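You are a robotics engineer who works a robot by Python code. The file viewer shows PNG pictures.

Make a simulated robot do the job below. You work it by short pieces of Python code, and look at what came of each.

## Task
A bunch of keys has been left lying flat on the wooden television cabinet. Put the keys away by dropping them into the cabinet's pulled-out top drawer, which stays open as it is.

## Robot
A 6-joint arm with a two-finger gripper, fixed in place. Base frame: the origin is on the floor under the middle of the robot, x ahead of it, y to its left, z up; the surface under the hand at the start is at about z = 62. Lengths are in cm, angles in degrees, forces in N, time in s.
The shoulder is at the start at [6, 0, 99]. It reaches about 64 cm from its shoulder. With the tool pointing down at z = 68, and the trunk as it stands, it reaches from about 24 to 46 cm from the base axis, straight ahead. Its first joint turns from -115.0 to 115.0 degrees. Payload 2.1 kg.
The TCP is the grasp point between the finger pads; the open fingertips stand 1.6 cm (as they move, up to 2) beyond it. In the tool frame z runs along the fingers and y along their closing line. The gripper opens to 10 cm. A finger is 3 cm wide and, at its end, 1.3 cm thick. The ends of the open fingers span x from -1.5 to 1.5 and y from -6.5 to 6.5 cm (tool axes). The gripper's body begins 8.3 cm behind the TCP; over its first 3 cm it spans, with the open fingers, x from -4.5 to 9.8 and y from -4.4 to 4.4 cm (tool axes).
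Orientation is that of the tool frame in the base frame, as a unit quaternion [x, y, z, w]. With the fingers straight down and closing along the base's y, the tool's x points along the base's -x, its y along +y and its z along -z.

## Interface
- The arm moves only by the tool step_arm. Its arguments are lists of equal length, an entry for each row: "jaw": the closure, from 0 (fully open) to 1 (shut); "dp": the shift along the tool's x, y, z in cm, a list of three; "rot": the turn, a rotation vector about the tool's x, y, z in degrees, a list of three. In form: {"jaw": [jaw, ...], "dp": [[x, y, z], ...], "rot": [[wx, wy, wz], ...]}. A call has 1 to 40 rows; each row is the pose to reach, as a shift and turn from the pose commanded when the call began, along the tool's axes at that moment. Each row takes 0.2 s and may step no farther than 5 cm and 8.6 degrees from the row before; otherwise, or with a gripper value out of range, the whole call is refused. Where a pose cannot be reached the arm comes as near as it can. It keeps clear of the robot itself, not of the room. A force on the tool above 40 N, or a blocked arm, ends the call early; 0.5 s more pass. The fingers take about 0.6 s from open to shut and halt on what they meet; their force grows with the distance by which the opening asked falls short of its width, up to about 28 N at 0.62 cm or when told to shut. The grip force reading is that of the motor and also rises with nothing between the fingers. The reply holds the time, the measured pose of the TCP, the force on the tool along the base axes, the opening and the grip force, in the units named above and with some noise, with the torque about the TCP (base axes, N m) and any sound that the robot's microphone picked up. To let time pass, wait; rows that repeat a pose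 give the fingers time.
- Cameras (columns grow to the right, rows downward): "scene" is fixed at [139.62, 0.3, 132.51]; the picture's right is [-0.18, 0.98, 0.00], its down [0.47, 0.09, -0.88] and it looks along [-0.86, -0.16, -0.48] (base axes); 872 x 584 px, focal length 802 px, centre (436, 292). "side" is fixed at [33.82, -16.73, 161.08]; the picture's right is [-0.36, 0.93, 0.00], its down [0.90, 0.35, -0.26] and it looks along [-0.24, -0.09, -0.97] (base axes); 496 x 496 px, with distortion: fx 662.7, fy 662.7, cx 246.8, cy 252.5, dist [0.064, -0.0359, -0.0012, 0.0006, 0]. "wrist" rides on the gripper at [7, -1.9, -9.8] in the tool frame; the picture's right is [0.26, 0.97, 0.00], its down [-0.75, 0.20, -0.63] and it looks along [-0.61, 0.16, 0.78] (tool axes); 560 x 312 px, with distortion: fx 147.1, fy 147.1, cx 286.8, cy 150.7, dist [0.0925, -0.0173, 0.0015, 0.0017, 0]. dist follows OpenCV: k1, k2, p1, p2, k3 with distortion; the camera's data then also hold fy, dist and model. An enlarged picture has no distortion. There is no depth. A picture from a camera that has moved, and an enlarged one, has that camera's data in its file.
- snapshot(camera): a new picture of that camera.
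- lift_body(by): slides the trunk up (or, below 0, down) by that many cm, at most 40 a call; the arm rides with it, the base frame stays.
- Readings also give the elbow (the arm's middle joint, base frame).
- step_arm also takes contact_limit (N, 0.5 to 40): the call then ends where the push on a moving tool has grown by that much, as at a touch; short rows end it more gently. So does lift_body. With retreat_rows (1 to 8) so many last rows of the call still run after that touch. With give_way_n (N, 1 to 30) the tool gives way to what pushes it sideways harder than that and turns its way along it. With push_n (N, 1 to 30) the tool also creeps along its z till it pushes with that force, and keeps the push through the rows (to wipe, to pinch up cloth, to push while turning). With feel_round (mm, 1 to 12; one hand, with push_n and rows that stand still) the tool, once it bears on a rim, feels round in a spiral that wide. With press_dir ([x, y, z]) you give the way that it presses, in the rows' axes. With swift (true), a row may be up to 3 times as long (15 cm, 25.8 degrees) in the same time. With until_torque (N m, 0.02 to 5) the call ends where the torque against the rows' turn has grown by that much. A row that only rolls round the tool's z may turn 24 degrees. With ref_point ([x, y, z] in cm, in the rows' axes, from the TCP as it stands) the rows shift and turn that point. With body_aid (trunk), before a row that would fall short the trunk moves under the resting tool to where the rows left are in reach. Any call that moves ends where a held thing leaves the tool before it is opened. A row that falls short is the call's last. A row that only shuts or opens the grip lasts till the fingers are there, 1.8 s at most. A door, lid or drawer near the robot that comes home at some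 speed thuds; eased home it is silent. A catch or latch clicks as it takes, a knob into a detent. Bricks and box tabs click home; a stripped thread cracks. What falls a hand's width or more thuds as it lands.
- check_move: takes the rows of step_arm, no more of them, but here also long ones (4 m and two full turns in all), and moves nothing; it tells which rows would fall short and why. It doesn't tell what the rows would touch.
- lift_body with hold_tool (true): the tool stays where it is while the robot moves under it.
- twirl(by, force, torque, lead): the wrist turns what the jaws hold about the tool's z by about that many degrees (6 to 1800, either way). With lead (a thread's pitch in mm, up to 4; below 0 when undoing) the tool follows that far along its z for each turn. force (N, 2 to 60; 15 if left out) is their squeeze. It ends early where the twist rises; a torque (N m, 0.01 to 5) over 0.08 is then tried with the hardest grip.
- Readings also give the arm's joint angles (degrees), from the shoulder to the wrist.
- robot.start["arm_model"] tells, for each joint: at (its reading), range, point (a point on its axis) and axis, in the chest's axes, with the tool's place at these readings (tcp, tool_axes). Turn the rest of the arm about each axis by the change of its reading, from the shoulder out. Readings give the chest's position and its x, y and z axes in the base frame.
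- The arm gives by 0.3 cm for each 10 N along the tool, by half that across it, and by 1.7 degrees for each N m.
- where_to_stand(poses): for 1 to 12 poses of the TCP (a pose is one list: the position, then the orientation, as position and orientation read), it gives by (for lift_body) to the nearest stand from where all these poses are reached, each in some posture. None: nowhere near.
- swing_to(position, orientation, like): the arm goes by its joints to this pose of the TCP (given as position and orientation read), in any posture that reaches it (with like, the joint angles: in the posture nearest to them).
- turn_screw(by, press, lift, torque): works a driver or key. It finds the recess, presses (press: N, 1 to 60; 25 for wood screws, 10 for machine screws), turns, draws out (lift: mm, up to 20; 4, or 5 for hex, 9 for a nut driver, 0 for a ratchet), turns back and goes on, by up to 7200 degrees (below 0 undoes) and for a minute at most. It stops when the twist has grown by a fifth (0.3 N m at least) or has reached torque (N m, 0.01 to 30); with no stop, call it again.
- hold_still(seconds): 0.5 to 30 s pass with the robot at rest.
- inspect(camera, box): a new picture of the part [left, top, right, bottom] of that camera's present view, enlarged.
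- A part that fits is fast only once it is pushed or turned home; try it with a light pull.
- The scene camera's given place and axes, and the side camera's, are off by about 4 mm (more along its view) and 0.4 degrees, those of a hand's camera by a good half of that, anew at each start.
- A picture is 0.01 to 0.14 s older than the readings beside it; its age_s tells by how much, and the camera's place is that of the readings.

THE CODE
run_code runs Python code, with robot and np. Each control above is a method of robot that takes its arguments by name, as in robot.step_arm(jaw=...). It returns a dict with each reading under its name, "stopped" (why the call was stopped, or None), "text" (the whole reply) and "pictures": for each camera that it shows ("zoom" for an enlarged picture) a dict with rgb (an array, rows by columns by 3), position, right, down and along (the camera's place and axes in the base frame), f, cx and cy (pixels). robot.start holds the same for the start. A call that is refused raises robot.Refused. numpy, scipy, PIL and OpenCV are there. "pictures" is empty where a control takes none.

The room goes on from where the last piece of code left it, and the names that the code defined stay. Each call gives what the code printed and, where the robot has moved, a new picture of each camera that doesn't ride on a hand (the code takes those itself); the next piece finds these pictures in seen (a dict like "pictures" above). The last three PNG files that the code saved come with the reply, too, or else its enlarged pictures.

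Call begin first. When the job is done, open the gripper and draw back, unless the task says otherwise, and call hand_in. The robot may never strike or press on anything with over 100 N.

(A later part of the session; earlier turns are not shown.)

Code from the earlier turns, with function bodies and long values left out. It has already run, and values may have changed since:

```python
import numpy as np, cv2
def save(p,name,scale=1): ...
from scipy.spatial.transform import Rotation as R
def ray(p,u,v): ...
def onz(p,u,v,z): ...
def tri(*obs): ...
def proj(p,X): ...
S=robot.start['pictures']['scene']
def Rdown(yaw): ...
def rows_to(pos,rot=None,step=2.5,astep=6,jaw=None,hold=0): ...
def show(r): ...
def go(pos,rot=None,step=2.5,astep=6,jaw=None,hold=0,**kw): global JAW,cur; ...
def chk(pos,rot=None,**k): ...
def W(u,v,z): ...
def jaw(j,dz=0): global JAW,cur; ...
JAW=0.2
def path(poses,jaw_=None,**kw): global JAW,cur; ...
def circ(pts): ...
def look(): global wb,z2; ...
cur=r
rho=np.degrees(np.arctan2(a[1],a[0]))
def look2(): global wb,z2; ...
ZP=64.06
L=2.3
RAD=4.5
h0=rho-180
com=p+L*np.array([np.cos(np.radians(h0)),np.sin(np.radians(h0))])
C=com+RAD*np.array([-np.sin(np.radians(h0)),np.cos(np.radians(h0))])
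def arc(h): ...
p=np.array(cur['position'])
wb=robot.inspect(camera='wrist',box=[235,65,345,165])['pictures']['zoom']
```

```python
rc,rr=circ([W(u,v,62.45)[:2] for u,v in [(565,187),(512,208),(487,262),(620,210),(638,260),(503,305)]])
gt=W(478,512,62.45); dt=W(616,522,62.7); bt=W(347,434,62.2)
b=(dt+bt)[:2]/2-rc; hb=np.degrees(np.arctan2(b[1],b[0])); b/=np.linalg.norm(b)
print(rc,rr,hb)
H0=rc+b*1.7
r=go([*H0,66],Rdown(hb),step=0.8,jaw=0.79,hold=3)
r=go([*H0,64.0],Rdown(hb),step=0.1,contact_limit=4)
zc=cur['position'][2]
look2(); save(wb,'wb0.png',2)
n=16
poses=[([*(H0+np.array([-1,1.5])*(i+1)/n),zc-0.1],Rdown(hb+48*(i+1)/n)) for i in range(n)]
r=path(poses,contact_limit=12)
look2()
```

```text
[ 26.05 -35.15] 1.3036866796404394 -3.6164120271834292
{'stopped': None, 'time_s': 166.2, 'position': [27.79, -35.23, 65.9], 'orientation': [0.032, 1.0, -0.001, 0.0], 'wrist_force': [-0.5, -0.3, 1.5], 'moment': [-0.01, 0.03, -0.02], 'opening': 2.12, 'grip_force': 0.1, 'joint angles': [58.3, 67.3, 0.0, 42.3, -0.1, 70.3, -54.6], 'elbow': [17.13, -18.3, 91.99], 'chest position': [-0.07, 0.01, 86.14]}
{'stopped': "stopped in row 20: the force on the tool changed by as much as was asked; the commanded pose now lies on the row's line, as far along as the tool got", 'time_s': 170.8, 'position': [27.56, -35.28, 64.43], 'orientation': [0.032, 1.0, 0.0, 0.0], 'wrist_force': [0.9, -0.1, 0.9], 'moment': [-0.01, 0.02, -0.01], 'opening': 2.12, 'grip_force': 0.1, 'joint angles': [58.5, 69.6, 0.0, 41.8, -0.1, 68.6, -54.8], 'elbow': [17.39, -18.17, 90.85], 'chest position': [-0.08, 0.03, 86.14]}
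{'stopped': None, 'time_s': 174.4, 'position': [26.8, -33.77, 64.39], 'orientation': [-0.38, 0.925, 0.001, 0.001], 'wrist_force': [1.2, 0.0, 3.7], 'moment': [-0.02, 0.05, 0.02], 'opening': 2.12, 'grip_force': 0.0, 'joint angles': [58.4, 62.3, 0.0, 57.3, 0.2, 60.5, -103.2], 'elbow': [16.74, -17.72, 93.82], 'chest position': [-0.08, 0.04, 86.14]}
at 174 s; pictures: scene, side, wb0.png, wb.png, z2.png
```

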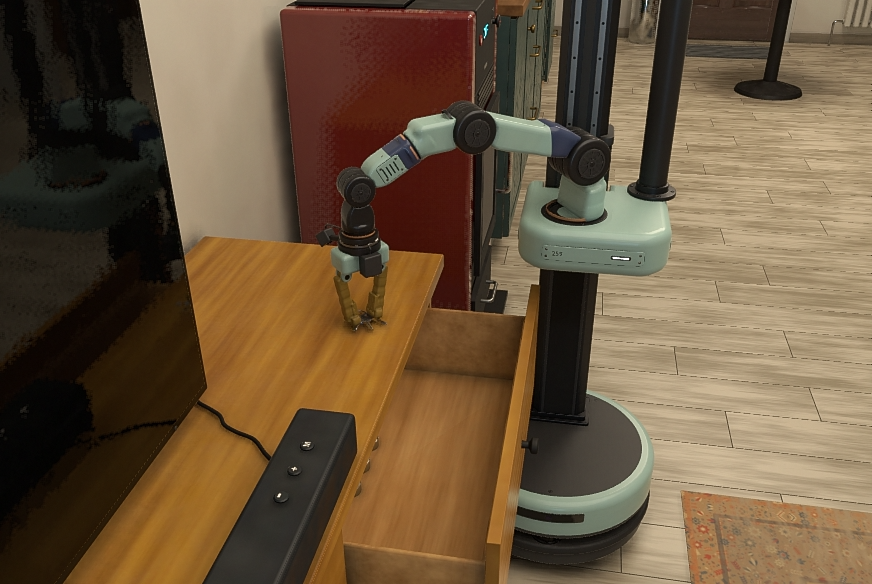

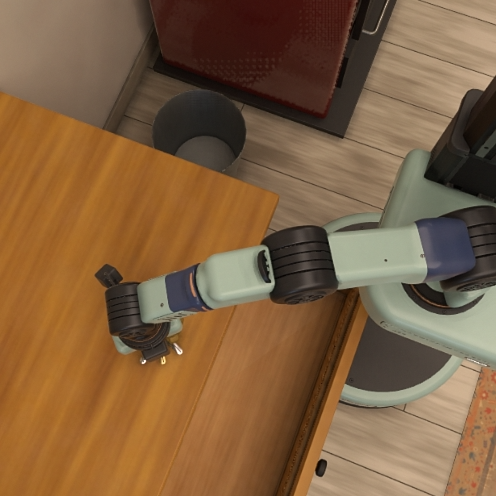

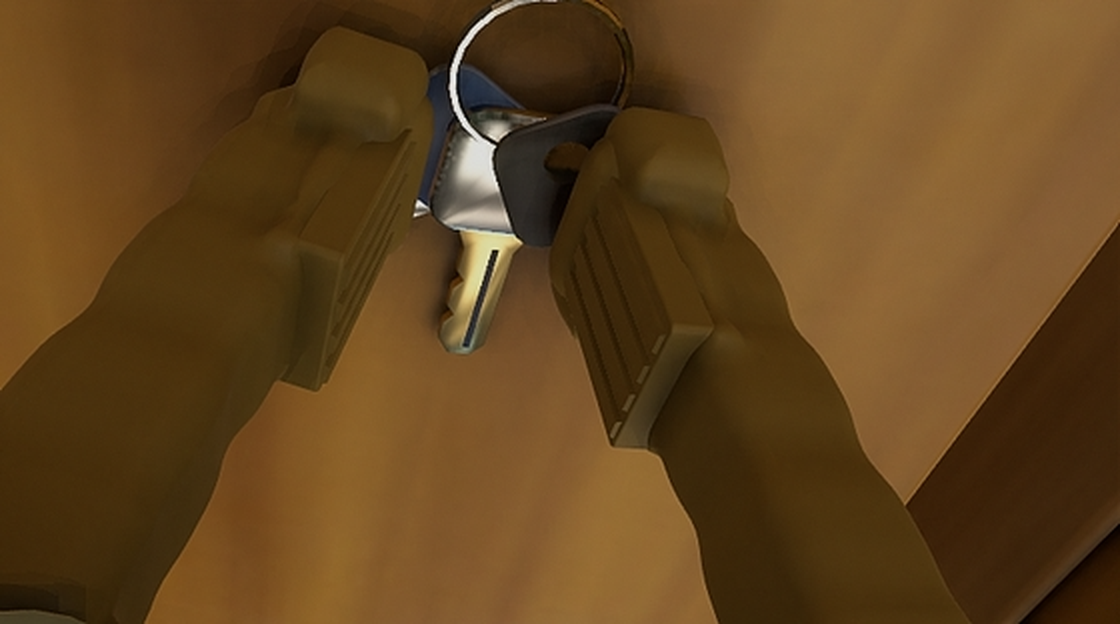

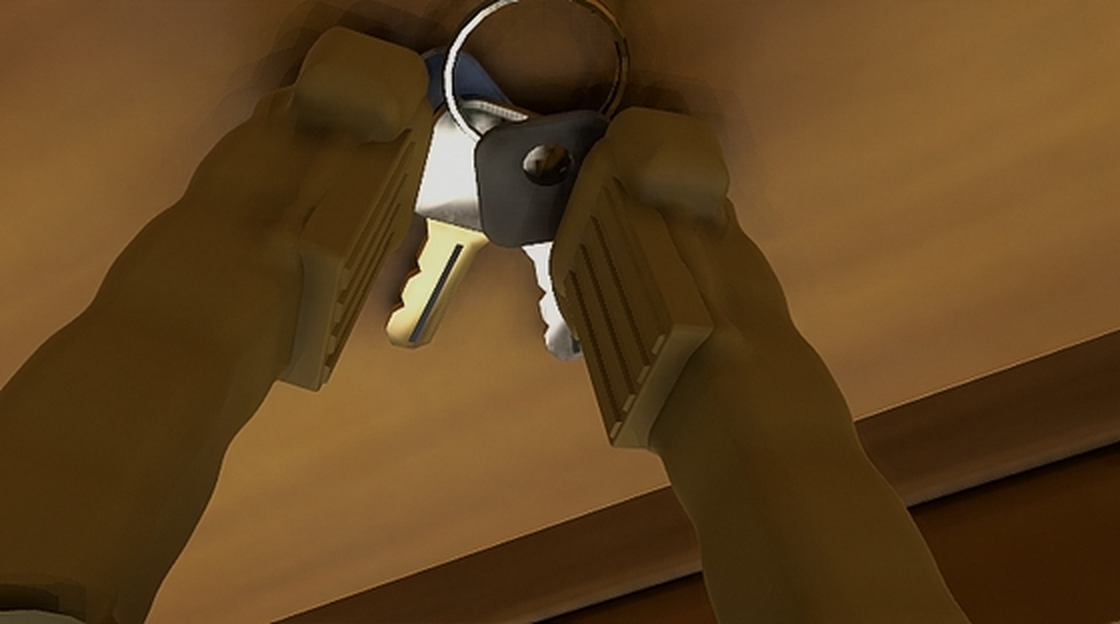

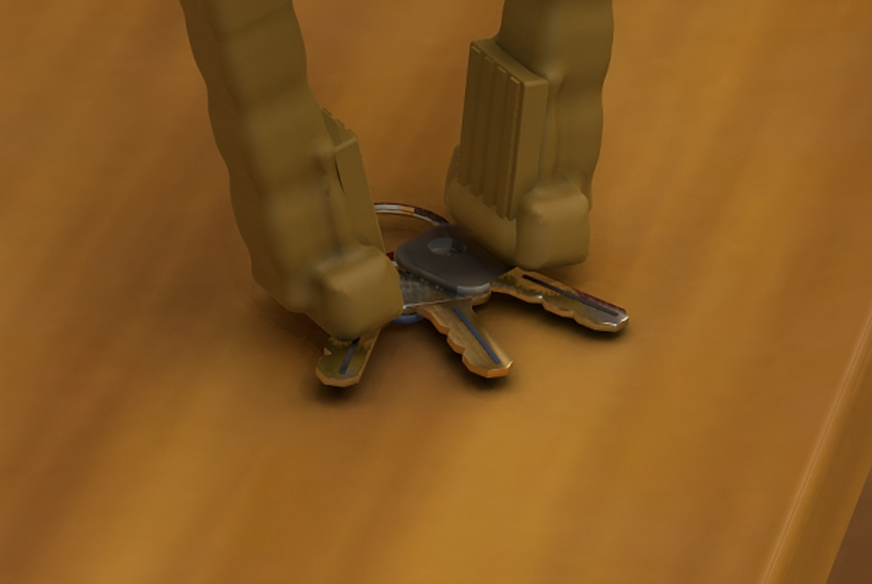

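```python
p=np.array(cur['position']); y0=hb+48
n=22
poses=[([*(p[:2]+np.array([-1,3.8])*(i+1)/n),p[2]-0.02],Rdown(y0+(110-y0)*(i+1)/n)) for i in range(n)]
r=path(poses,contact_limit=12)
p=np.array(cur['position'])
r=path([([p[0],p[1],z],Rdown(110)) for z in (64.8,65.3,66,67,68)])
r=go([25.8,-28.5,68],Rdown(90),step=1,jaw=0.3,hold=3)
wb=robot.inspect(camera='wrist',box=[235,60,345,170])['pictures']['zoom']; save(wb,'wb.png',2)
```

```text
{'stopped': None, 'time_s': 179.2, 'position': [25.87, -29.9, 64.18], 'orientation': [0.817, -0.576, 0.0, 0.002], 'wrist_force': [-0.5, -0.1, 0.9], 'moment': [0.02, 0.02, 0.0], 'opening': 2.12, 'grip_force': 0.1, 'joint angles': [56.2, 51.3, 0.0, 80.8, -0.4, 47.8, -165.6], 'elbow': [16.3, -15.76, 97.51], 'chest position': [-0.07, 0.02, 86.14]}
{'stopped': None, 'time_s': 180.6, 'position': [25.91, -30.05, 68.02], 'orientation': [0.82, -0.573, 0.0, 0.003], 'wrist_force': [-0.7, 0.6, 0.2], 'moment': [0.02, 0.02, 0.01], 'opening': 2.12, 'grip_force': 0.0, 'joint angles': [56.3, 45.9, 0.0, 79.4, -0.3, 54.5, -166.2], 'elbow': [15.98, -14.73, 99.48], 'chest position': [-0.07, 0.02, 86.14]}
{'stopped': None, 'time_s': 182.1, 'position': [25.7, -28.26, 68.07], 'orientation': [0.707, -0.707, -0.002, -0.005], 'wrist_force': [-0.4, -0.6, 0.0], 'moment': [0.01, 0.0, -0.01], 'opening': 6.97, 'grip_force': 0.1, 'joint angles': [55.6, 42.8, 0.0, 85.7, 0.6, 51.8, -145.9], 'elbow': [15.53, -14.31, 100.01], 'chest position': [-0.07, 0.02, 86.14]}
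at 182 s; pictures: scene, side, wb.png
```

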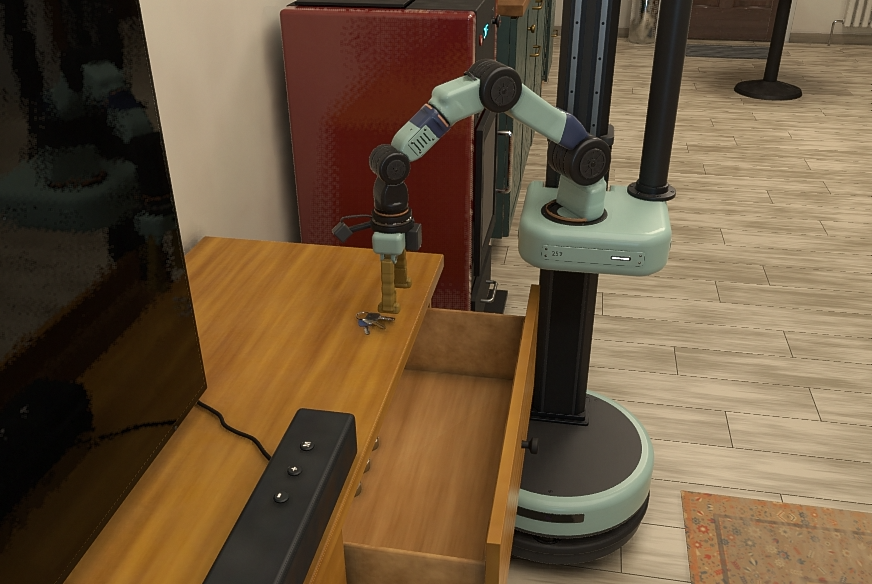

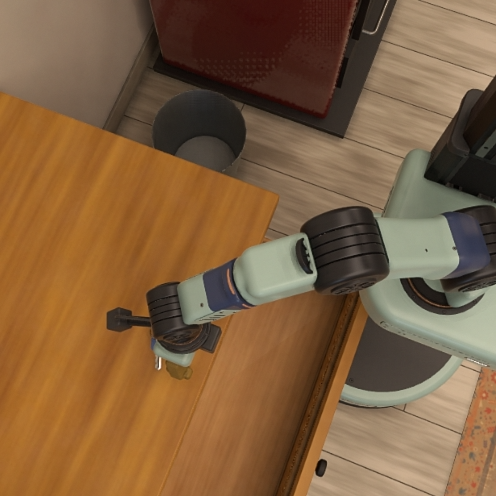

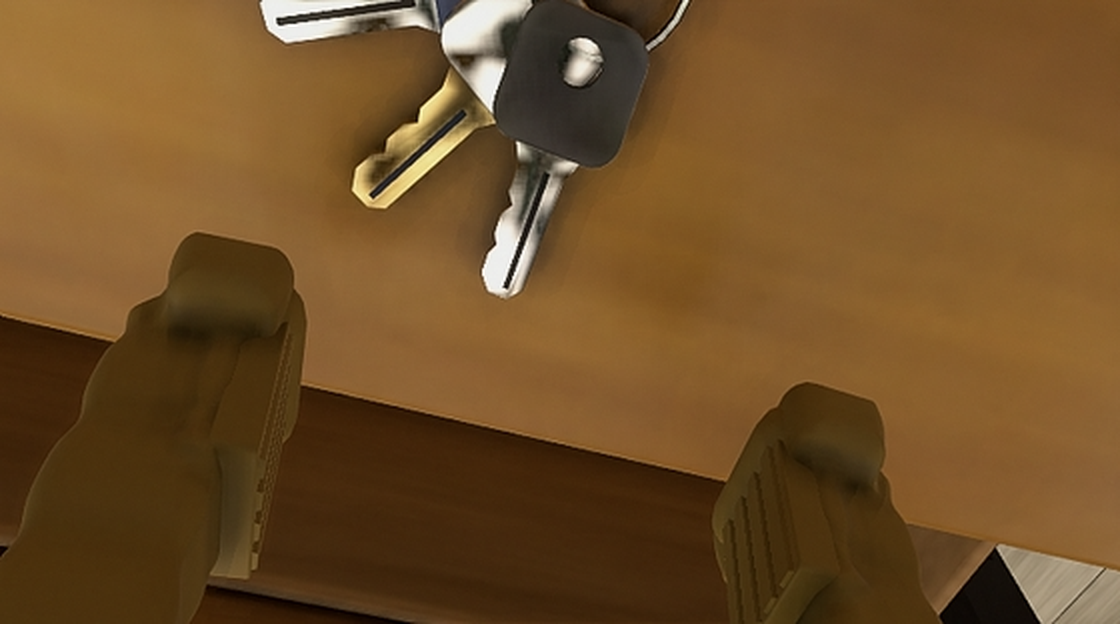

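```python
r=go([26.5,-31.5,68],Rdown(58),step=1,hold=3)
wb=robot.inspect(camera='wrist',box=[235,65,345,165])['pictures']['zoom']; save(wb,'wb.png',2)
```

```text
{'stopped': None, 'time_s': 184.0, 'position': [26.5, -31.64, 67.99], 'orientation': [-0.485, 0.874, 0.001, 0.0], 'wrist_force': [-0.5, 0.2, 0.3], 'moment': [0.04, -0.03, -0.04], 'opening': 6.97, 'grip_force': 0.0, 'joint angles': [57.0, 51.0, 0.0, 69.5, -0.1, 59.6, -115.0], 'elbow': [16.3, -15.91, 97.59], 'chest position': [-0.07, 0.01, 86.14]}
at 184 s; pictures: scene, side, wb.png
```

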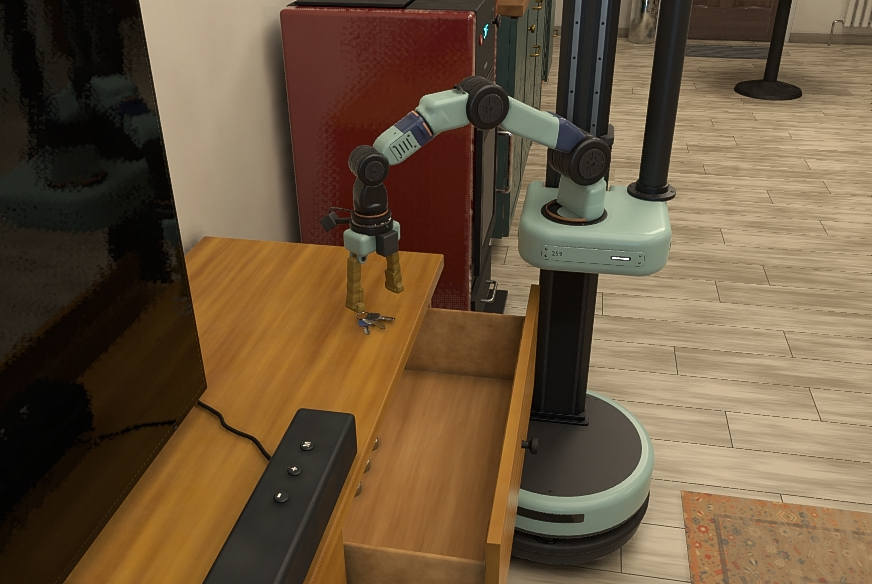

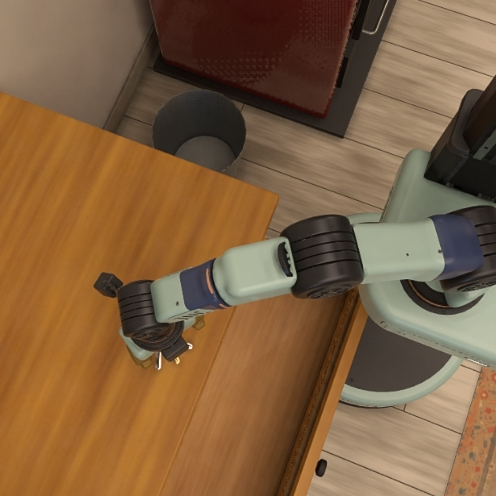

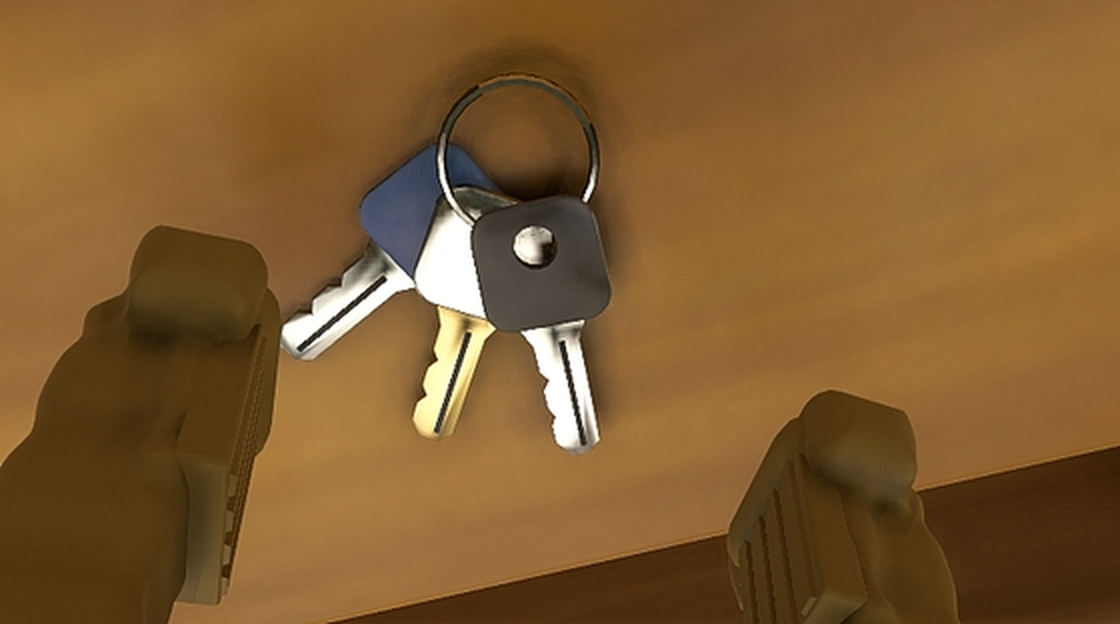

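```python
rc,rr=circ([W(u,v,62.45)[:2] for u,v in [(518,72),(465,93),(436,160),(578,95),(600,155),(452,205)]])
dt=W(582,453,62.7); bt=W(289,354,62.2)
b=(dt+bt)[:2]/2-rc; hb=np.degrees(np.arctan2(b[1],b[0])); b/=np.linalg.norm(b)
print(rc,rr,hb,'edge',W(520,578,61.8),W(1000,471,61.8))
H0=rc+b*1.6
r=go([*H0,66],Rdown(hb),step=0.8,jaw=0.79,hold=3)
r=go([*H0,64.0],Rdown(hb),step=0.1,contact_limit=4)
p=np.array(cur['position']); n=24
tgt=np.array([26.0,-28.3])
poses=[(p,Rdown(hb))]*4+[([*(p[:2]+(tgt-p[:2])*(i+1)/n),p[2]],Rdown(hb+(94-hb)*(i+1)/n)) for i in range(n)]
r=path(poses,push_n=5)
print(r['text'])
wb=robot.inspect(camera='wrist',box=[230,95,360,205])['pictures']['zoom']; save(wb,'wb.png',2)
u,v=proj(S,[26,-27,62.5]); z2=robot.inspect(camera='scene',box=[int(u-45),int(v-30),int(u+45),int(v+30)])['pictures']['zoom']; save(z2,'z2.png')
```

```text
[ 25.99 -34.1 ] 1.3104863961978932 53.58939286756264 edge [ 28.88 -25.06  61.8 ] [ 18.4  -24.96  61.8 ]
{'stopped': None, 'time_s': 185.3, 'position': [26.93, -32.78, 66.11], 'orientation': [-0.452, 0.892, -0.002, -0.001], 'wrist_force': [0.6, -0.5, 0.1], 'moment': [-0.03, 0.02, 0.0], 'opening': 2.1, 'grip_force': 0.0, 'joint angles': [57.5, 56.8, 0.0, 63.4, -0.2, 59.7, -111.1], 'elbow': [16.82, -16.86, 95.75], 'chest position': [-0.07, 0.01, 86.14]}
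{'stopped': "stopped in row 20: the force on the tool changed by as much as was asked; the commanded pose now lies on the row's line, as far along as the tool got", 'time_s': 189.8, 'position': [27.06, -32.98, 64.44], 'orientation': [-0.452, 0.892, -0.002, -0.002], 'wrist_force': [0.0, -0.1, 0.9], 'moment': [0.0, 0.01, -0.03], 'opening': 2.1, 'grip_force': 0.1, 'joint angles': [57.3, 59.6, 0.0, 62.8, -0.3, 57.5, -110.9], 'elbow': [17.06, -17.04, 94.58], 'chest position': [-0.08, 0.03, 86.14]}
{'stopped': None, 'time_s': 195.9, 'position': [25.92, -28.2, 63.99], 'orientation': [0.729, -0.684, 0.001, -0.004], 'wrist_force': [0.0, -0.6, 1.0], 'moment': [0.01, -0.01, 0.01], 'opening': 2.18, 'grip_force': 0.0, 'joint angles': [55.0, 48.8, 0.0, 87.3, 0.7, 43.9, -149.2], 'elbow': [16.79, -15.02, 98.3], 'chest position': [-0.07, 0.02, 86.14]}
time_s: 195.9
position: [25.92, -28.2, 63.99]
orientation: [0.729, -0.684, 0.001, -0.004]
wrist_force: [0.0, -0.6, 1.0]
moment: [0.01, -0.01, 0.01]
opening: 2.18
grip_force: 0.0
joint angles: [55.0, 48.8, 0.0, 87.3, 0.7, 43.9, -149.2]
elbow: [16.79, -15.02, 98.3]
joints allow a turn about the tool's z of: [320.0, -20.0]
trunk travel left (down, up): [-49.7, 49.3]
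chest position: [-0.07, 0.02, 86.14]
chest axes: [[1.0, 0.0001, 0.0], [-0.0001, 1.0, -0.0001], [0.0, 0.0001, 1.0]]
at 196 s; pictures: scene, side, wb.png, z2.png
```

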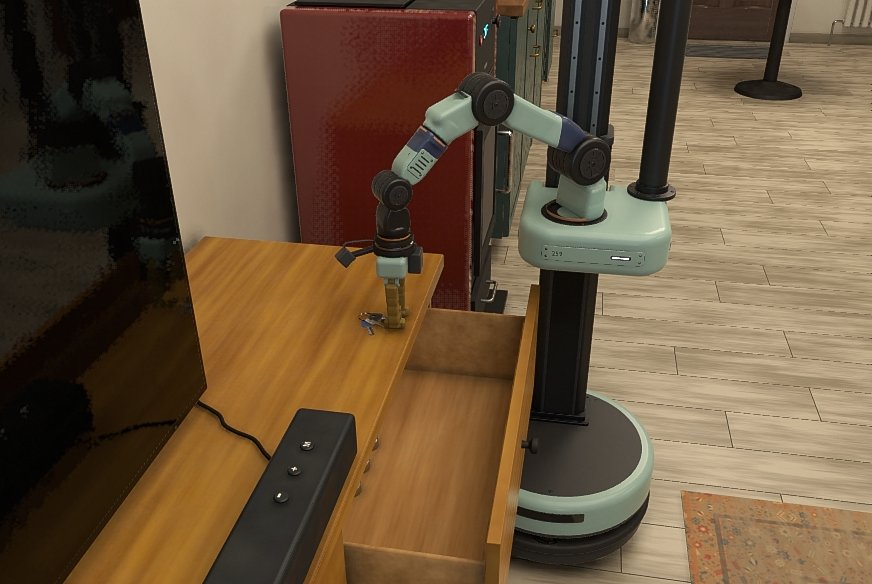

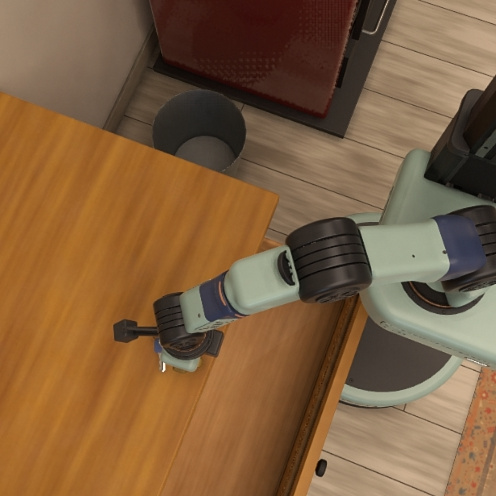

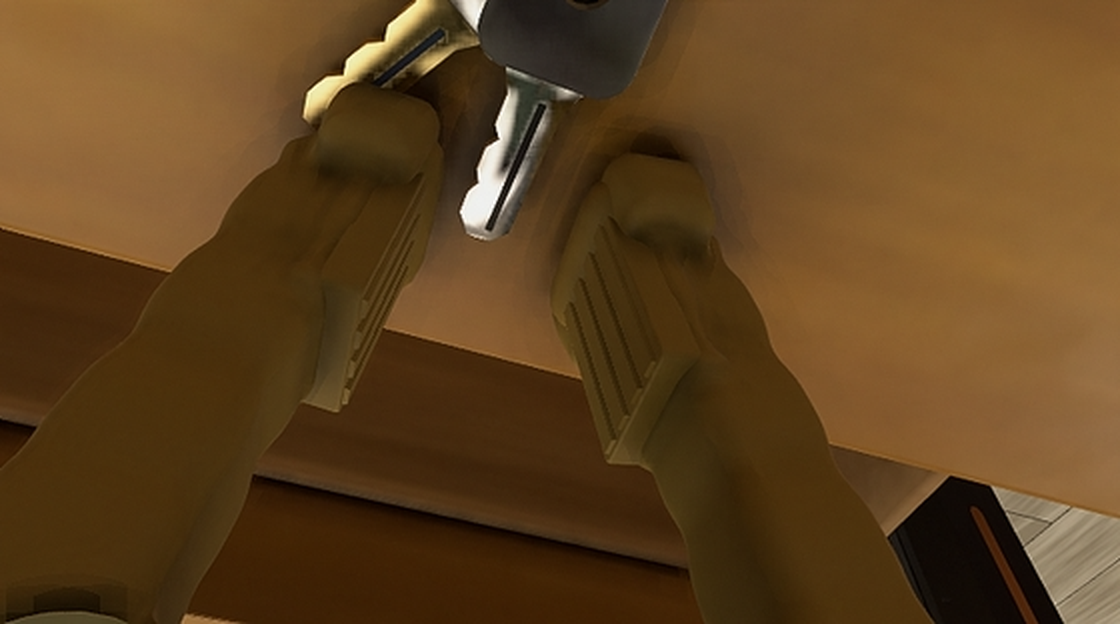

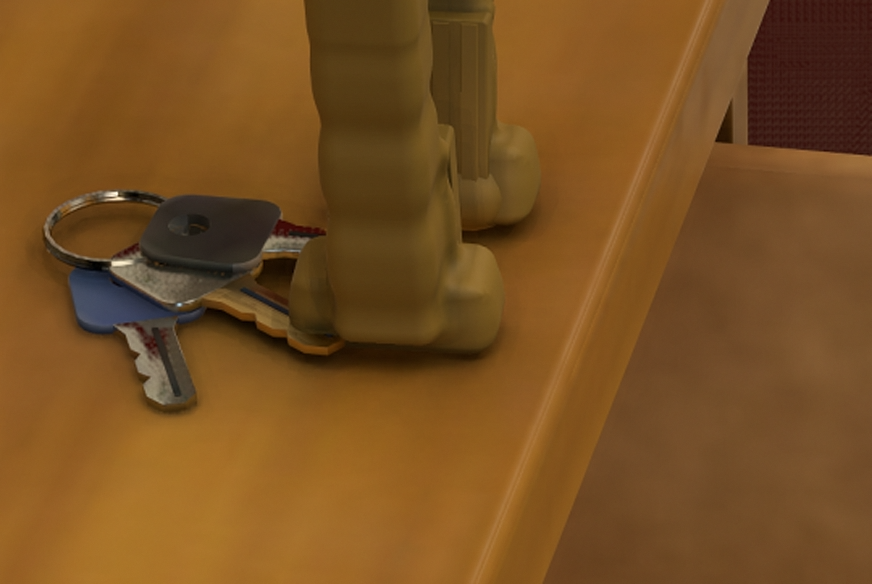

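```python
dt=W(484,239,62.7); db=W(543,88,62.7)
u_=(dt-db)[:2]; hd=np.degrees(np.arctan2(u_[1],u_[0])); u_/=np.linalg.norm(u_)
rc=dt[:2]-5.6*u_; hb=hd-33
print(dt,hd,rc)
cen=rc+1.6*np.array([np.cos(np.radians(hb)),np.sin(np.radians(hb))])
p=np.array(cur['position']); n=18; TH=40
def rot2(v,d): c,s=np.cos(np.radians(d)),np.sin(np.radians(d)); return np.array([c*v[0]-s*v[1],s*v[0]+c*v[1]])
poses=[([*(cen+rot2(p[:2]-cen,TH*(i+1)/n)),64.03],Rdown(94+12*(i+1)/n)) for i in range(n)]
r=path(poses,contact_limit=10)
wb=robot.inspect(camera='wrist',box=[230,60,360,190])['pictures']['zoom']; save(wb,'wb0.png',2)
p=np.array(cur['position'])
r=path([([p[0]+0.2,p[1]+0.2,z],Rdown(106)) for z in (64.3,65,66,67,68)])
r=go([26.8,-31,68],Rdown(90),step=1,jaw=0.3,hold=3)
wb=robot.inspect(camera='wrist',box=[235,60,345,165])['pictures']['zoom']; save(wb,'wb.png',2)
```

```text
[ 26.42 -28.14  62.7 ] 89.44101997819283 [ 26.37 -33.74]
{'stopped': None, 'time_s': 199.9, 'position': [23.52, -30.04, 63.92], 'orientation': [0.798, -0.603, 0.0, 0.002], 'wrist_force': [0.2, -0.4, 0.0], 'moment': [0.02, -0.01, 0.0], 'opening': 2.18, 'grip_force': 0.2, 'joint angles': [59.6, 49.1, 0.0, 86.2, -0.3, 44.6, -165.3], 'elbow': [15.15, -15.93, 98.16], 'chest position': [-0.07, 0.02, 86.14]}
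{'stopped': None, 'time_s': 201.3, 'position': [23.65, -29.92, 68.08], 'orientation': [0.801, -0.599, -0.003, 0.001], 'wrist_force': [0.2, 0.8, 0.3], 'moment': [0.01, 0.01, 0.0], 'opening': 2.18, 'grip_force': 0.0, 'joint angles': [59.2, 43.2, 0.0, 84.6, -0.1, 52.5, -165.6], 'elbow': [14.84, -14.69, 100.03], 'chest position': [-0.07, 0.02, 86.14]}
{'stopped': None, 'time_s': 202.8, 'position': [26.96, -31.0, 67.88], 'orientation': [-0.705, 0.709, 0.001, 0.003], 'wrist_force': [-0.8, -0.8, 0.5], 'moment': [-0.04, -0.03, -0.01], 'opening': 7.01, 'grip_force': 0.1, 'joint angles': [56.2, 49.9, 0.0, 71.6, 0.3, 58.6, -146.1], 'elbow': [16.36, -15.59, 98.2], 'chest position': [-0.07, 0.02, 86.14]}
at 203 s; pictures: scene, side, wb0.png, wb.png
```

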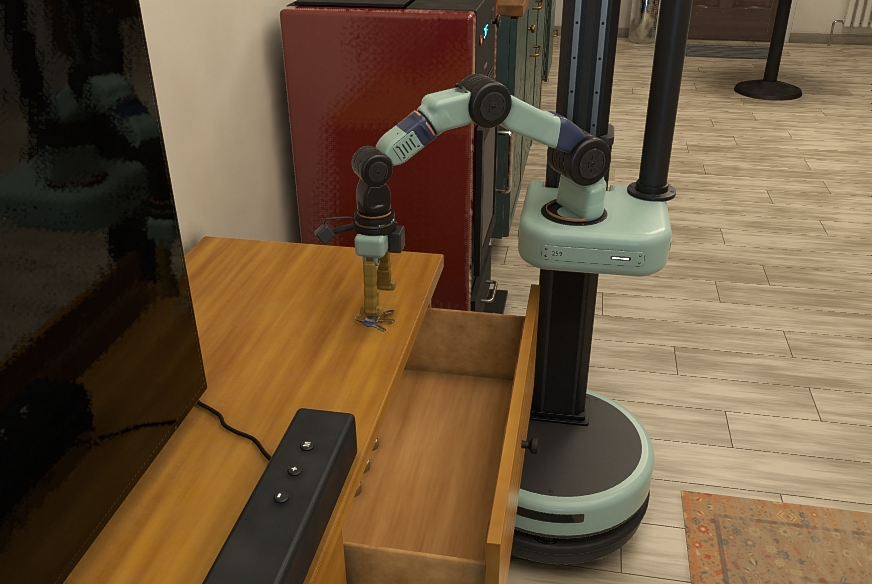

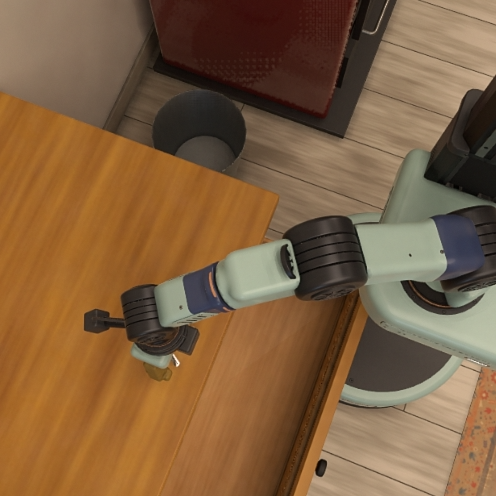

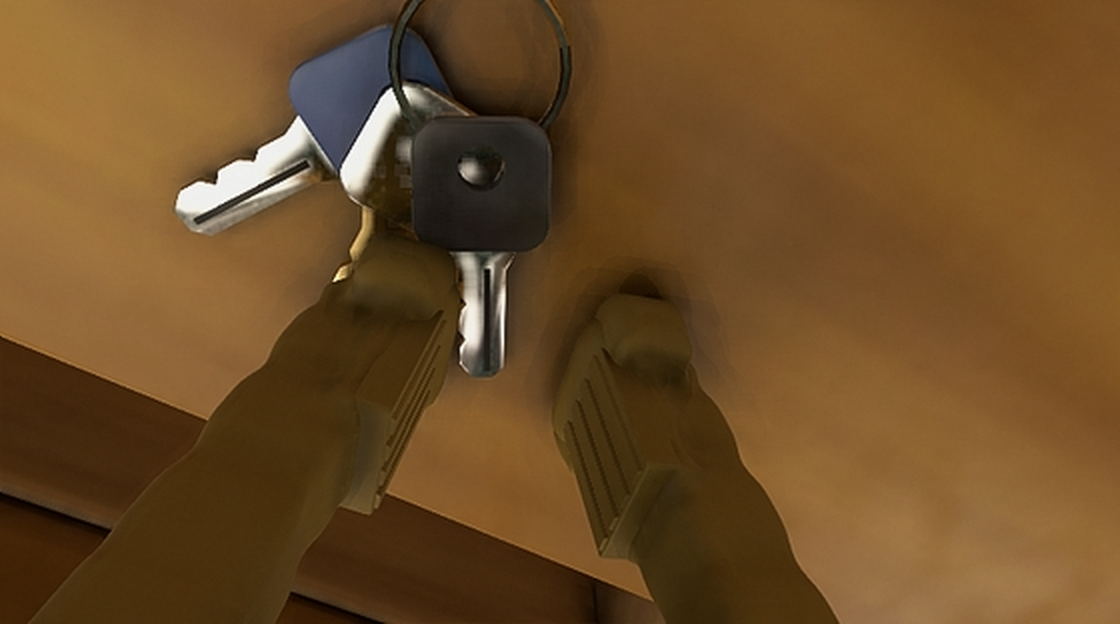

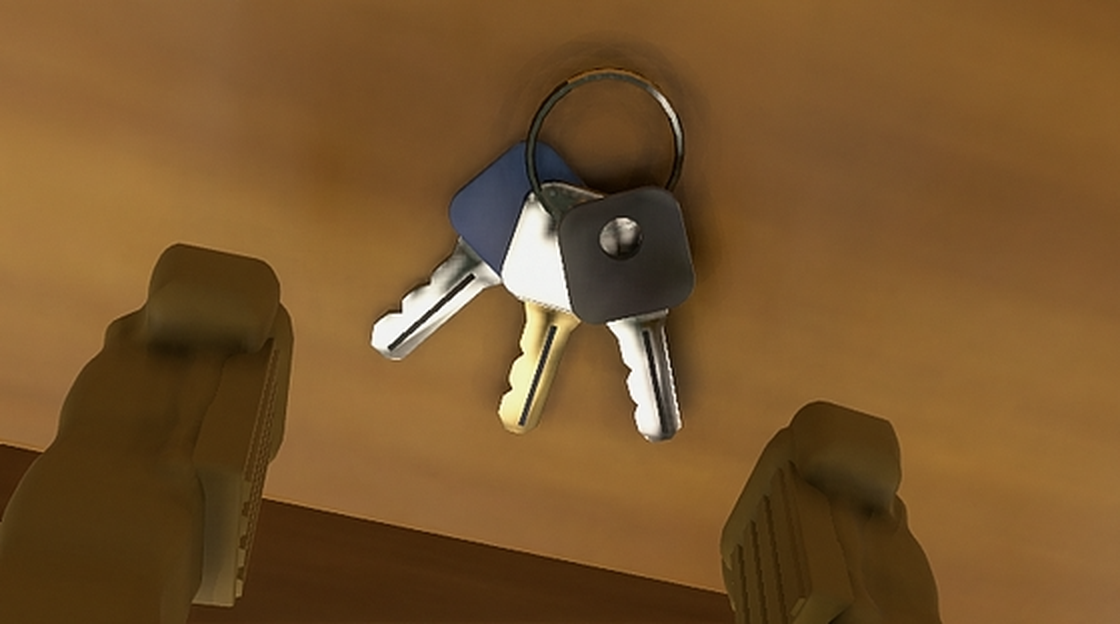

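```python
rc,rr=circ([W(u,v,62.45)[:2] for u,v in [(610,67),(555,89),(526,160),(665,90),(685,145),(540,205)]])
dt=W(662,441,62.7); bt=W(381,354,62.2)
b=(dt+bt)[:2]/2-rc; hb=np.degrees(np.arctan2(b[1],b[0])); b/=np.linalg.norm(b)
print(rc,rr,hb,'edge',W(270,498,61.8),W(720,593,61.8))
B=rc-b*1.3
r=go([*B,66],Rdown(90),step=0.8,jaw=0.71,hold=3)
r=go([*B,63.6],Rdown(90),step=0.12,contact_limit=2.5)
p=np.array(cur['position']); n=18
poses=[([p[0],p[1]+4.6*(i+1)/n,p[2]-0.05],Rdown(90+6*(i+1)/n)) for i in range(n)]
r=path(poses,contact_limit=12)
wb=robot.inspect(camera='wrist',box=[230,105,360,205])['pictures']['zoom']; save(wb,'wb.png',2)
u,v=proj(S,[26,-27,62.5]); z2=robot.inspect(camera='scene',box=[int(u-45),int(v-30),int(u+45),int(v+30)])['pictures']['zoom']; save(z2,'z2.png')
```

```text
[ 26.53 -33.94] 1.3249523929043163 87.70950960554273 edge [ 31.53 -24.84  61.8 ] [ 20.7  -24.71  61.8 ]
{'stopped': None, 'time_s': 204.7, 'position': [26.51, -35.19, 66.15], 'orientation': [0.709, -0.705, 0.003, -0.001], 'wrist_force': [-0.2, -0.2, 0.6], 'moment': [0.0, 0.0, -0.01], 'opening': 2.93, 'grip_force': 0.1, 'joint angles': [59.9, 63.6, 0.0, 49.5, 0.1, 66.5, -150.2], 'elbow': [16.34, -18.12, 93.21], 'chest position': [-0.07, 0.01, 86.14]}
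{'stopped': "stopped in row 21: the force on the tool changed by as much as was asked; the commanded pose now lies on the row's line, as far along as the tool got", 'time_s': 209.4, 'position': [26.51, -35.22, 63.84], 'orientation': [-0.706, 0.708, -0.001, -0.004], 'wrist_force': [0.1, 0.3, 0.4], 'moment': [0.01, -0.03, 0.03], 'opening': 2.93, 'grip_force': 0.1, 'joint angles': [59.8, 66.5, 0.0, 49.7, -0.4, 63.5, -149.4], 'elbow': [16.48, -18.4, 92.24], 'chest position': [-0.08, 0.02, 86.14]}
{'stopped': None, 'time_s': 213.5, 'position': [26.39, -30.66, 64.02], 'orientation': [0.741, -0.671, 0.003, -0.003], 'wrist_force': [-1.3, 0.8, 1.9], 'moment': [0.02, -0.02, 0.0], 'opening': 2.93, 'grip_force': 0.2, 'joint angles': [56.5, 53.9, 0.0, 75.9, 0.5, 50.0, -152.6], 'elbow': [16.67, -16.2, 96.75], 'chest position': [-0.07, 0.02, 86.14]}
at 213 s; pictures: scene, side, wb.png, z2.png
```

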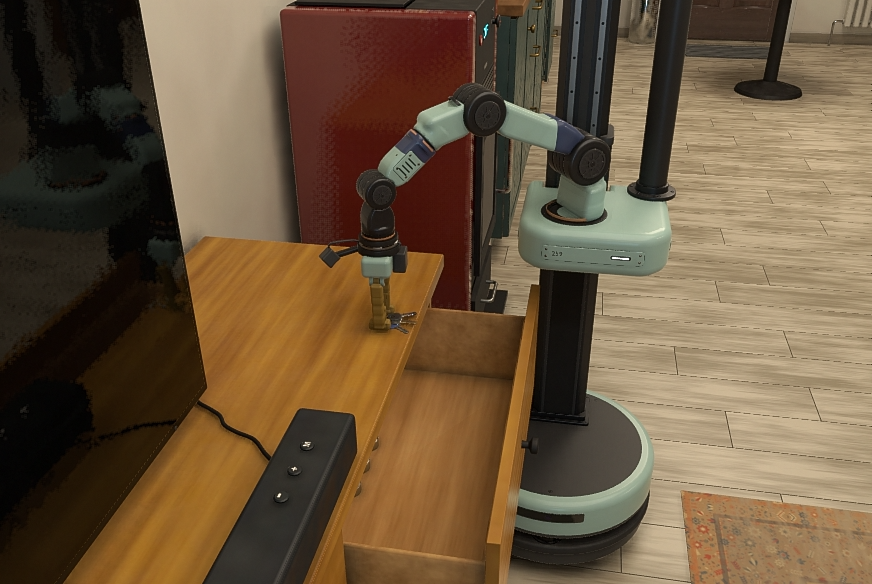

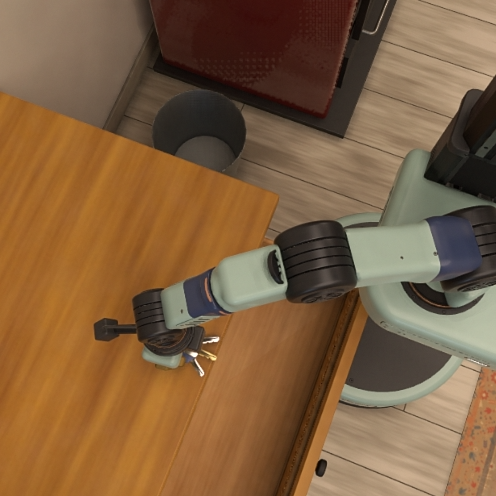

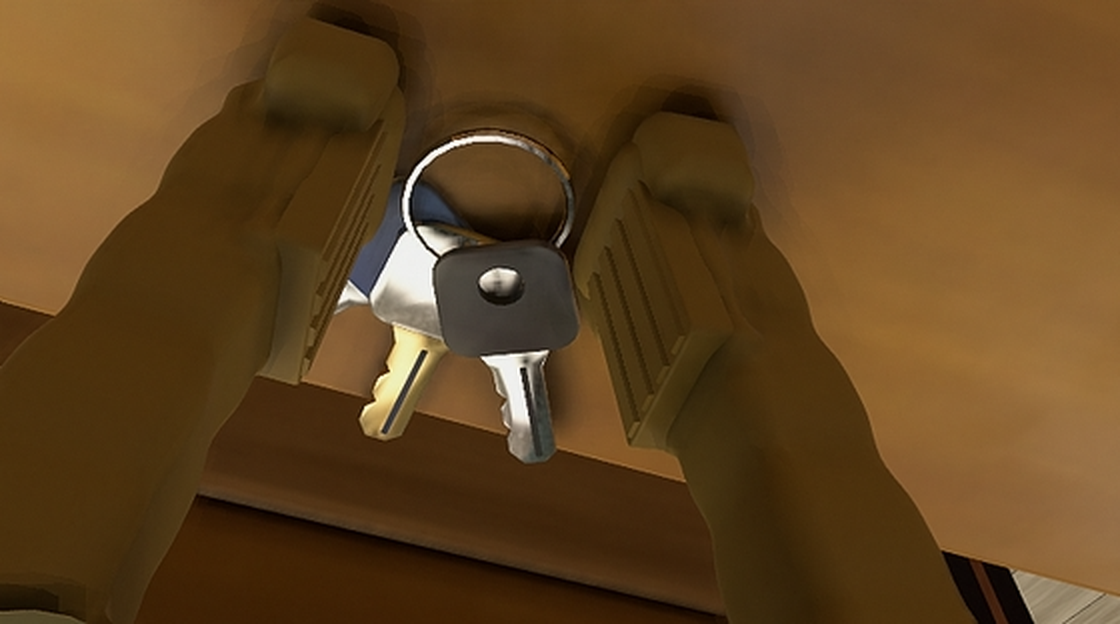

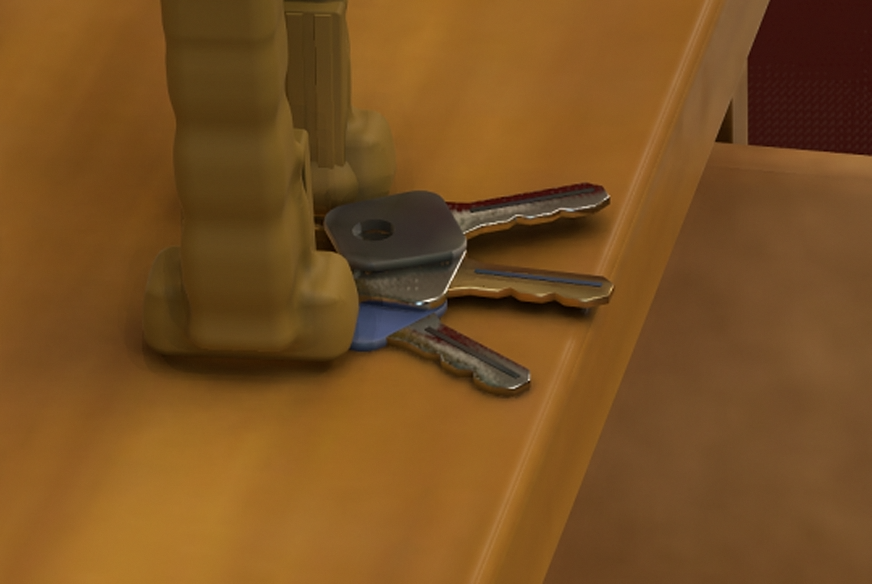

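```python
rc,rr=circ([W(u,v,62.45)[:2] for u,v in [(492,128),(435,145),(402,200),(550,148),(577,200),(420,245)]])
print(rc,rr,'edge',W(450,420,61.8),W(660,472,61.8))
d=float(np.clip(-28.05-rc[1],0,2.3)); print(d)
p=np.array(cur['position']); n=12
poses=[([p[0]+0.3*(i+1)/n,p[1]+d*(i+1)/n,p[2]],Rdown(96+5*(i+1)/n)) for i in range(n)]
r=path(poses,contact_limit=12)
r=robot.step_arm(jaw=[JAW]*7,dp=[[0,0,-0.2],[0.1,0,-0.4],[0.2,0,-0.7],[0.4,0,-1.2],[0.4,0,-2],[0.4,0,-3],[0.4,0,-4]],rot=[[0,0,0]]*7); cur=r; show(r)
r=go([26.5,-25,68],Rdown(90),step=1,jaw=0.18,hold=3)
wb=robot.inspect(camera='wrist',box=[235,55,345,160])['pictures']['zoom']; save(wb,'wb.png',2)
u,v=proj(S,[26,-25,62.5]); z2=robot.inspect(camera='scene',box=[int(u-45),int(v-30),int(u+45),int(v+30)])['pictures']['zoom']; save(z2,'z2.png')
```

```text
[ 26.62 -30.14] 1.3005320091516628 edge [ 25.53 -24.84  61.8 ] [ 21.14 -24.92  61.8 ]
2.090711941123107
{'stopped': None, 'time_s': 216.2, 'position': [26.64, -28.67, 64.02], 'orientation': [0.773, -0.635, -0.004, -0.002], 'wrist_force': [-0.1, -0.6, 1.4], 'moment': [0.0, -0.09, 0.01], 'opening': 2.93, 'grip_force': 0.0, 'joint angles': [54.2, 50.9, 0.0, 82.4, 0.1, 47.3, -155.4], 'elbow': [16.95, -15.43, 97.52], 'chest position': [-0.08, 0.03, 86.15]}
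{'stopped': None, 'time_s': 218.0, 'position': [26.88, -29.02, 68.15], 'orientation': [0.772, -0.635, -0.004, 0.0], 'wrist_force': [-0.4, -0.7, 0.6], 'moment': [0.01, -0.01, -0.02], 'opening': 2.93, 'grip_force': 0.0, 'joint angles': [54.3, 45.9, 0.0, 79.6, 0.0, 55.1, -155.4], 'elbow': [16.34, -14.41, 99.23], 'chest position': [-0.07, 0.02, 86.14]}
{'stopped': None, 'time_s': 219.7, 'position': [26.38, -25.01, 67.9], 'orientation': [0.709, -0.705, 0.0, 0.002], 'wrist_force': [-0.9, 0.2, 0.6], 'moment': [0.01, 0.04, 0.01], 'opening': 8.19, 'grip_force': 0.0, 'joint angles': [50.6, 37.5, 0.0, 96.6, -0.3, 46.0, -140.8], 'elbow': [15.88, -12.05, 101.77], 'chest position': [-0.07, 0.02, 86.14]}
at 220 s; pictures: scene, side, wb.png, z2.png
```

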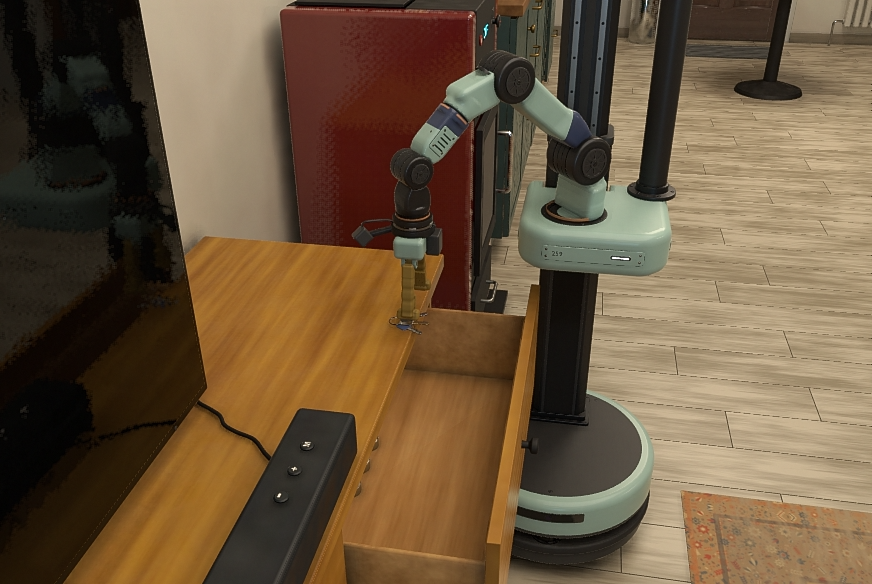

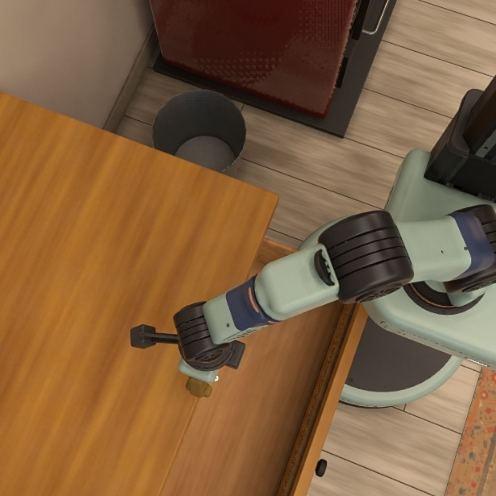

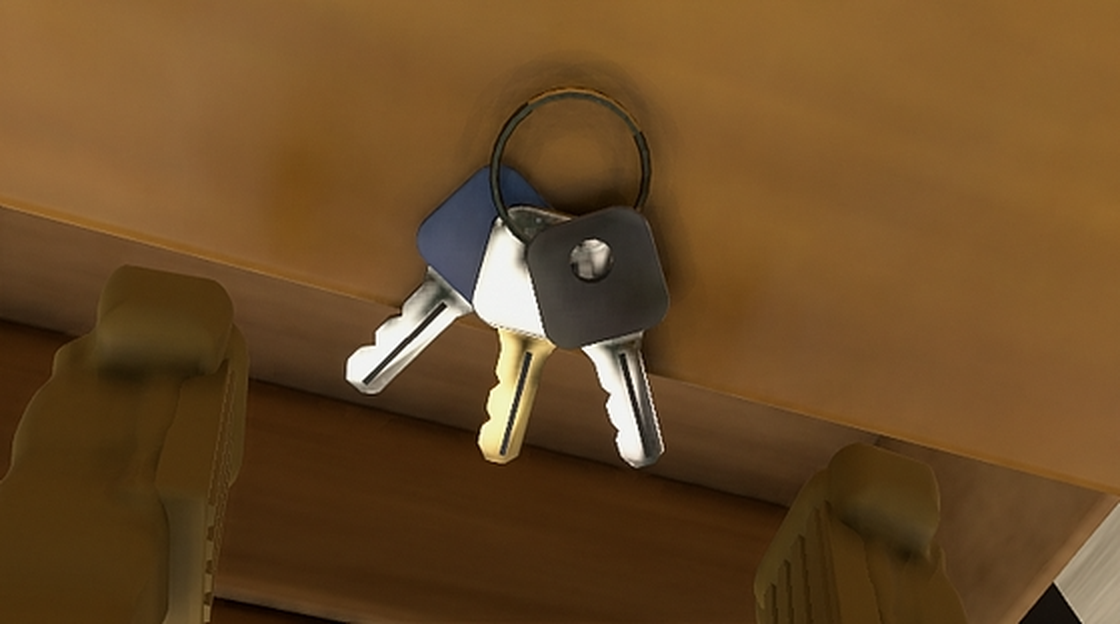

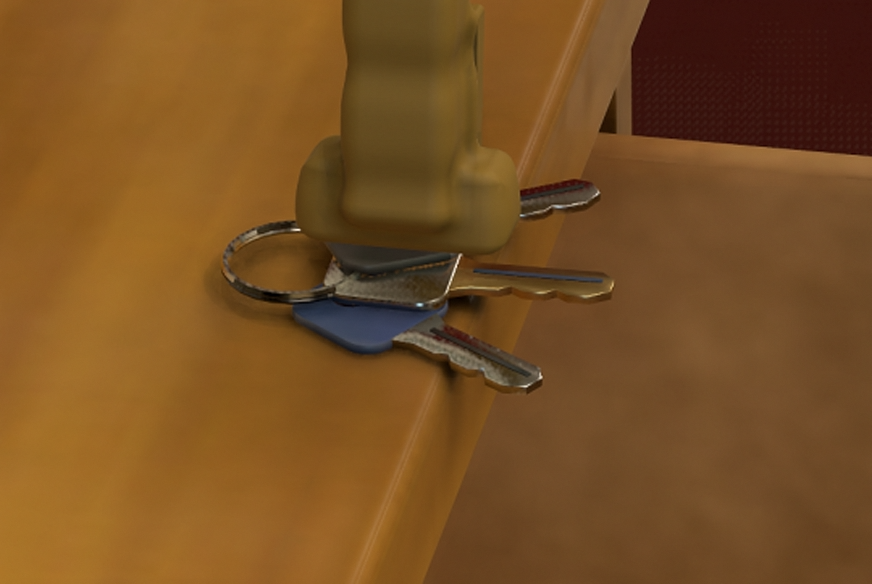

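```python
bc=W(346,372,62.15); dc=W(664,452,62.7); e1=W(250,268,61.8); e2=W(780,407,61.8)
print(bc,dc,e1,e2,np.linalg.norm(bc-dc))
m=(bc+dc)/2; t=(dc-bc)[:2]; yawg=np.degrees(np.arctan2(t[1],t[0]))%360-90; print(m,yawg)
Rg=Rdown(yawg)*R.from_euler('x',-5,degrees=True)
if Rg.apply([0,1,0])[2]<0: Rg=Rdown(yawg)*R.from_euler('x',5,degrees=True)
print('tool y',Rg.apply([0,1,0]),'tool z',Rg.apply([0,0,1]))
Gp=np.array([m[0],max(m[1]+0.55,-23.05)]); print(Gp)
r=go([*Gp,65.5],Rg,step=0.7,astep=3,jaw=0.22,hold=3)
r=go([*Gp,62.85],Rg,step=0.15,contact_limit=3)
wb=robot.inspect(camera='wrist',box=[220,85,360,195])['pictures']['zoom']; save(wb,'wb.png',2)
u,v=proj(S,[26,-25,62.5]); z2=robot.inspect(camera='scene',box=[int(u-45),int(v-30),int(u+45),int(v+30)])['pictures']['zoom']; save(z2,'z2.png')
```

```text
[ 29.58 -23.61  62.15] [ 23.34 -23.83  62.7 ] [ 31.54 -25.    61.8 ] [ 21.19 -24.92  61.8 ] 6.262321346114786
[ 26.46 -23.72  62.42] 92.0259233291176
tool y [-1.   -0.04  0.09] tool z [-0.09 -0.   -1.  ]
[ 26.46 -23.05]
{'stopped': None, 'time_s': 221.4, 'position': [26.42, -22.89, 65.43], 'orientation': [0.719, -0.693, -0.028, 0.03], 'wrist_force': [-0.5, -0.4, -0.1], 'moment': [-0.02, 0.02, 0.0], 'opening': 7.79, 'grip_force': 0.0, 'joint angles': [45.8, 40.8, 0.0, 98.5, -5.1, 43.9, -134.1], 'elbow': [17.45, -11.93, 100.62], 'chest position': [-0.07, 0.02, 86.14]}
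{'stopped': None, 'time_s': 225.3, 'position': [26.6, -23.22, 62.79], 'orientation': [0.718, -0.695, -0.029, 0.032], 'wrist_force': [-1.3, 0.4, -0.3], 'moment': [-0.02, 0.0, 0.03], 'opening': 7.79, 'grip_force': 0.1, 'joint angles': [45.7, 46.1, 0.0, 97.4, -5.8, 40.0, -132.9], 'elbow': [18.43, -12.68, 99.32], 'chest position': [-0.07, 0.03, 86.15]}
at 225 s; pictures: scene, side, wb.png, z2.png
```

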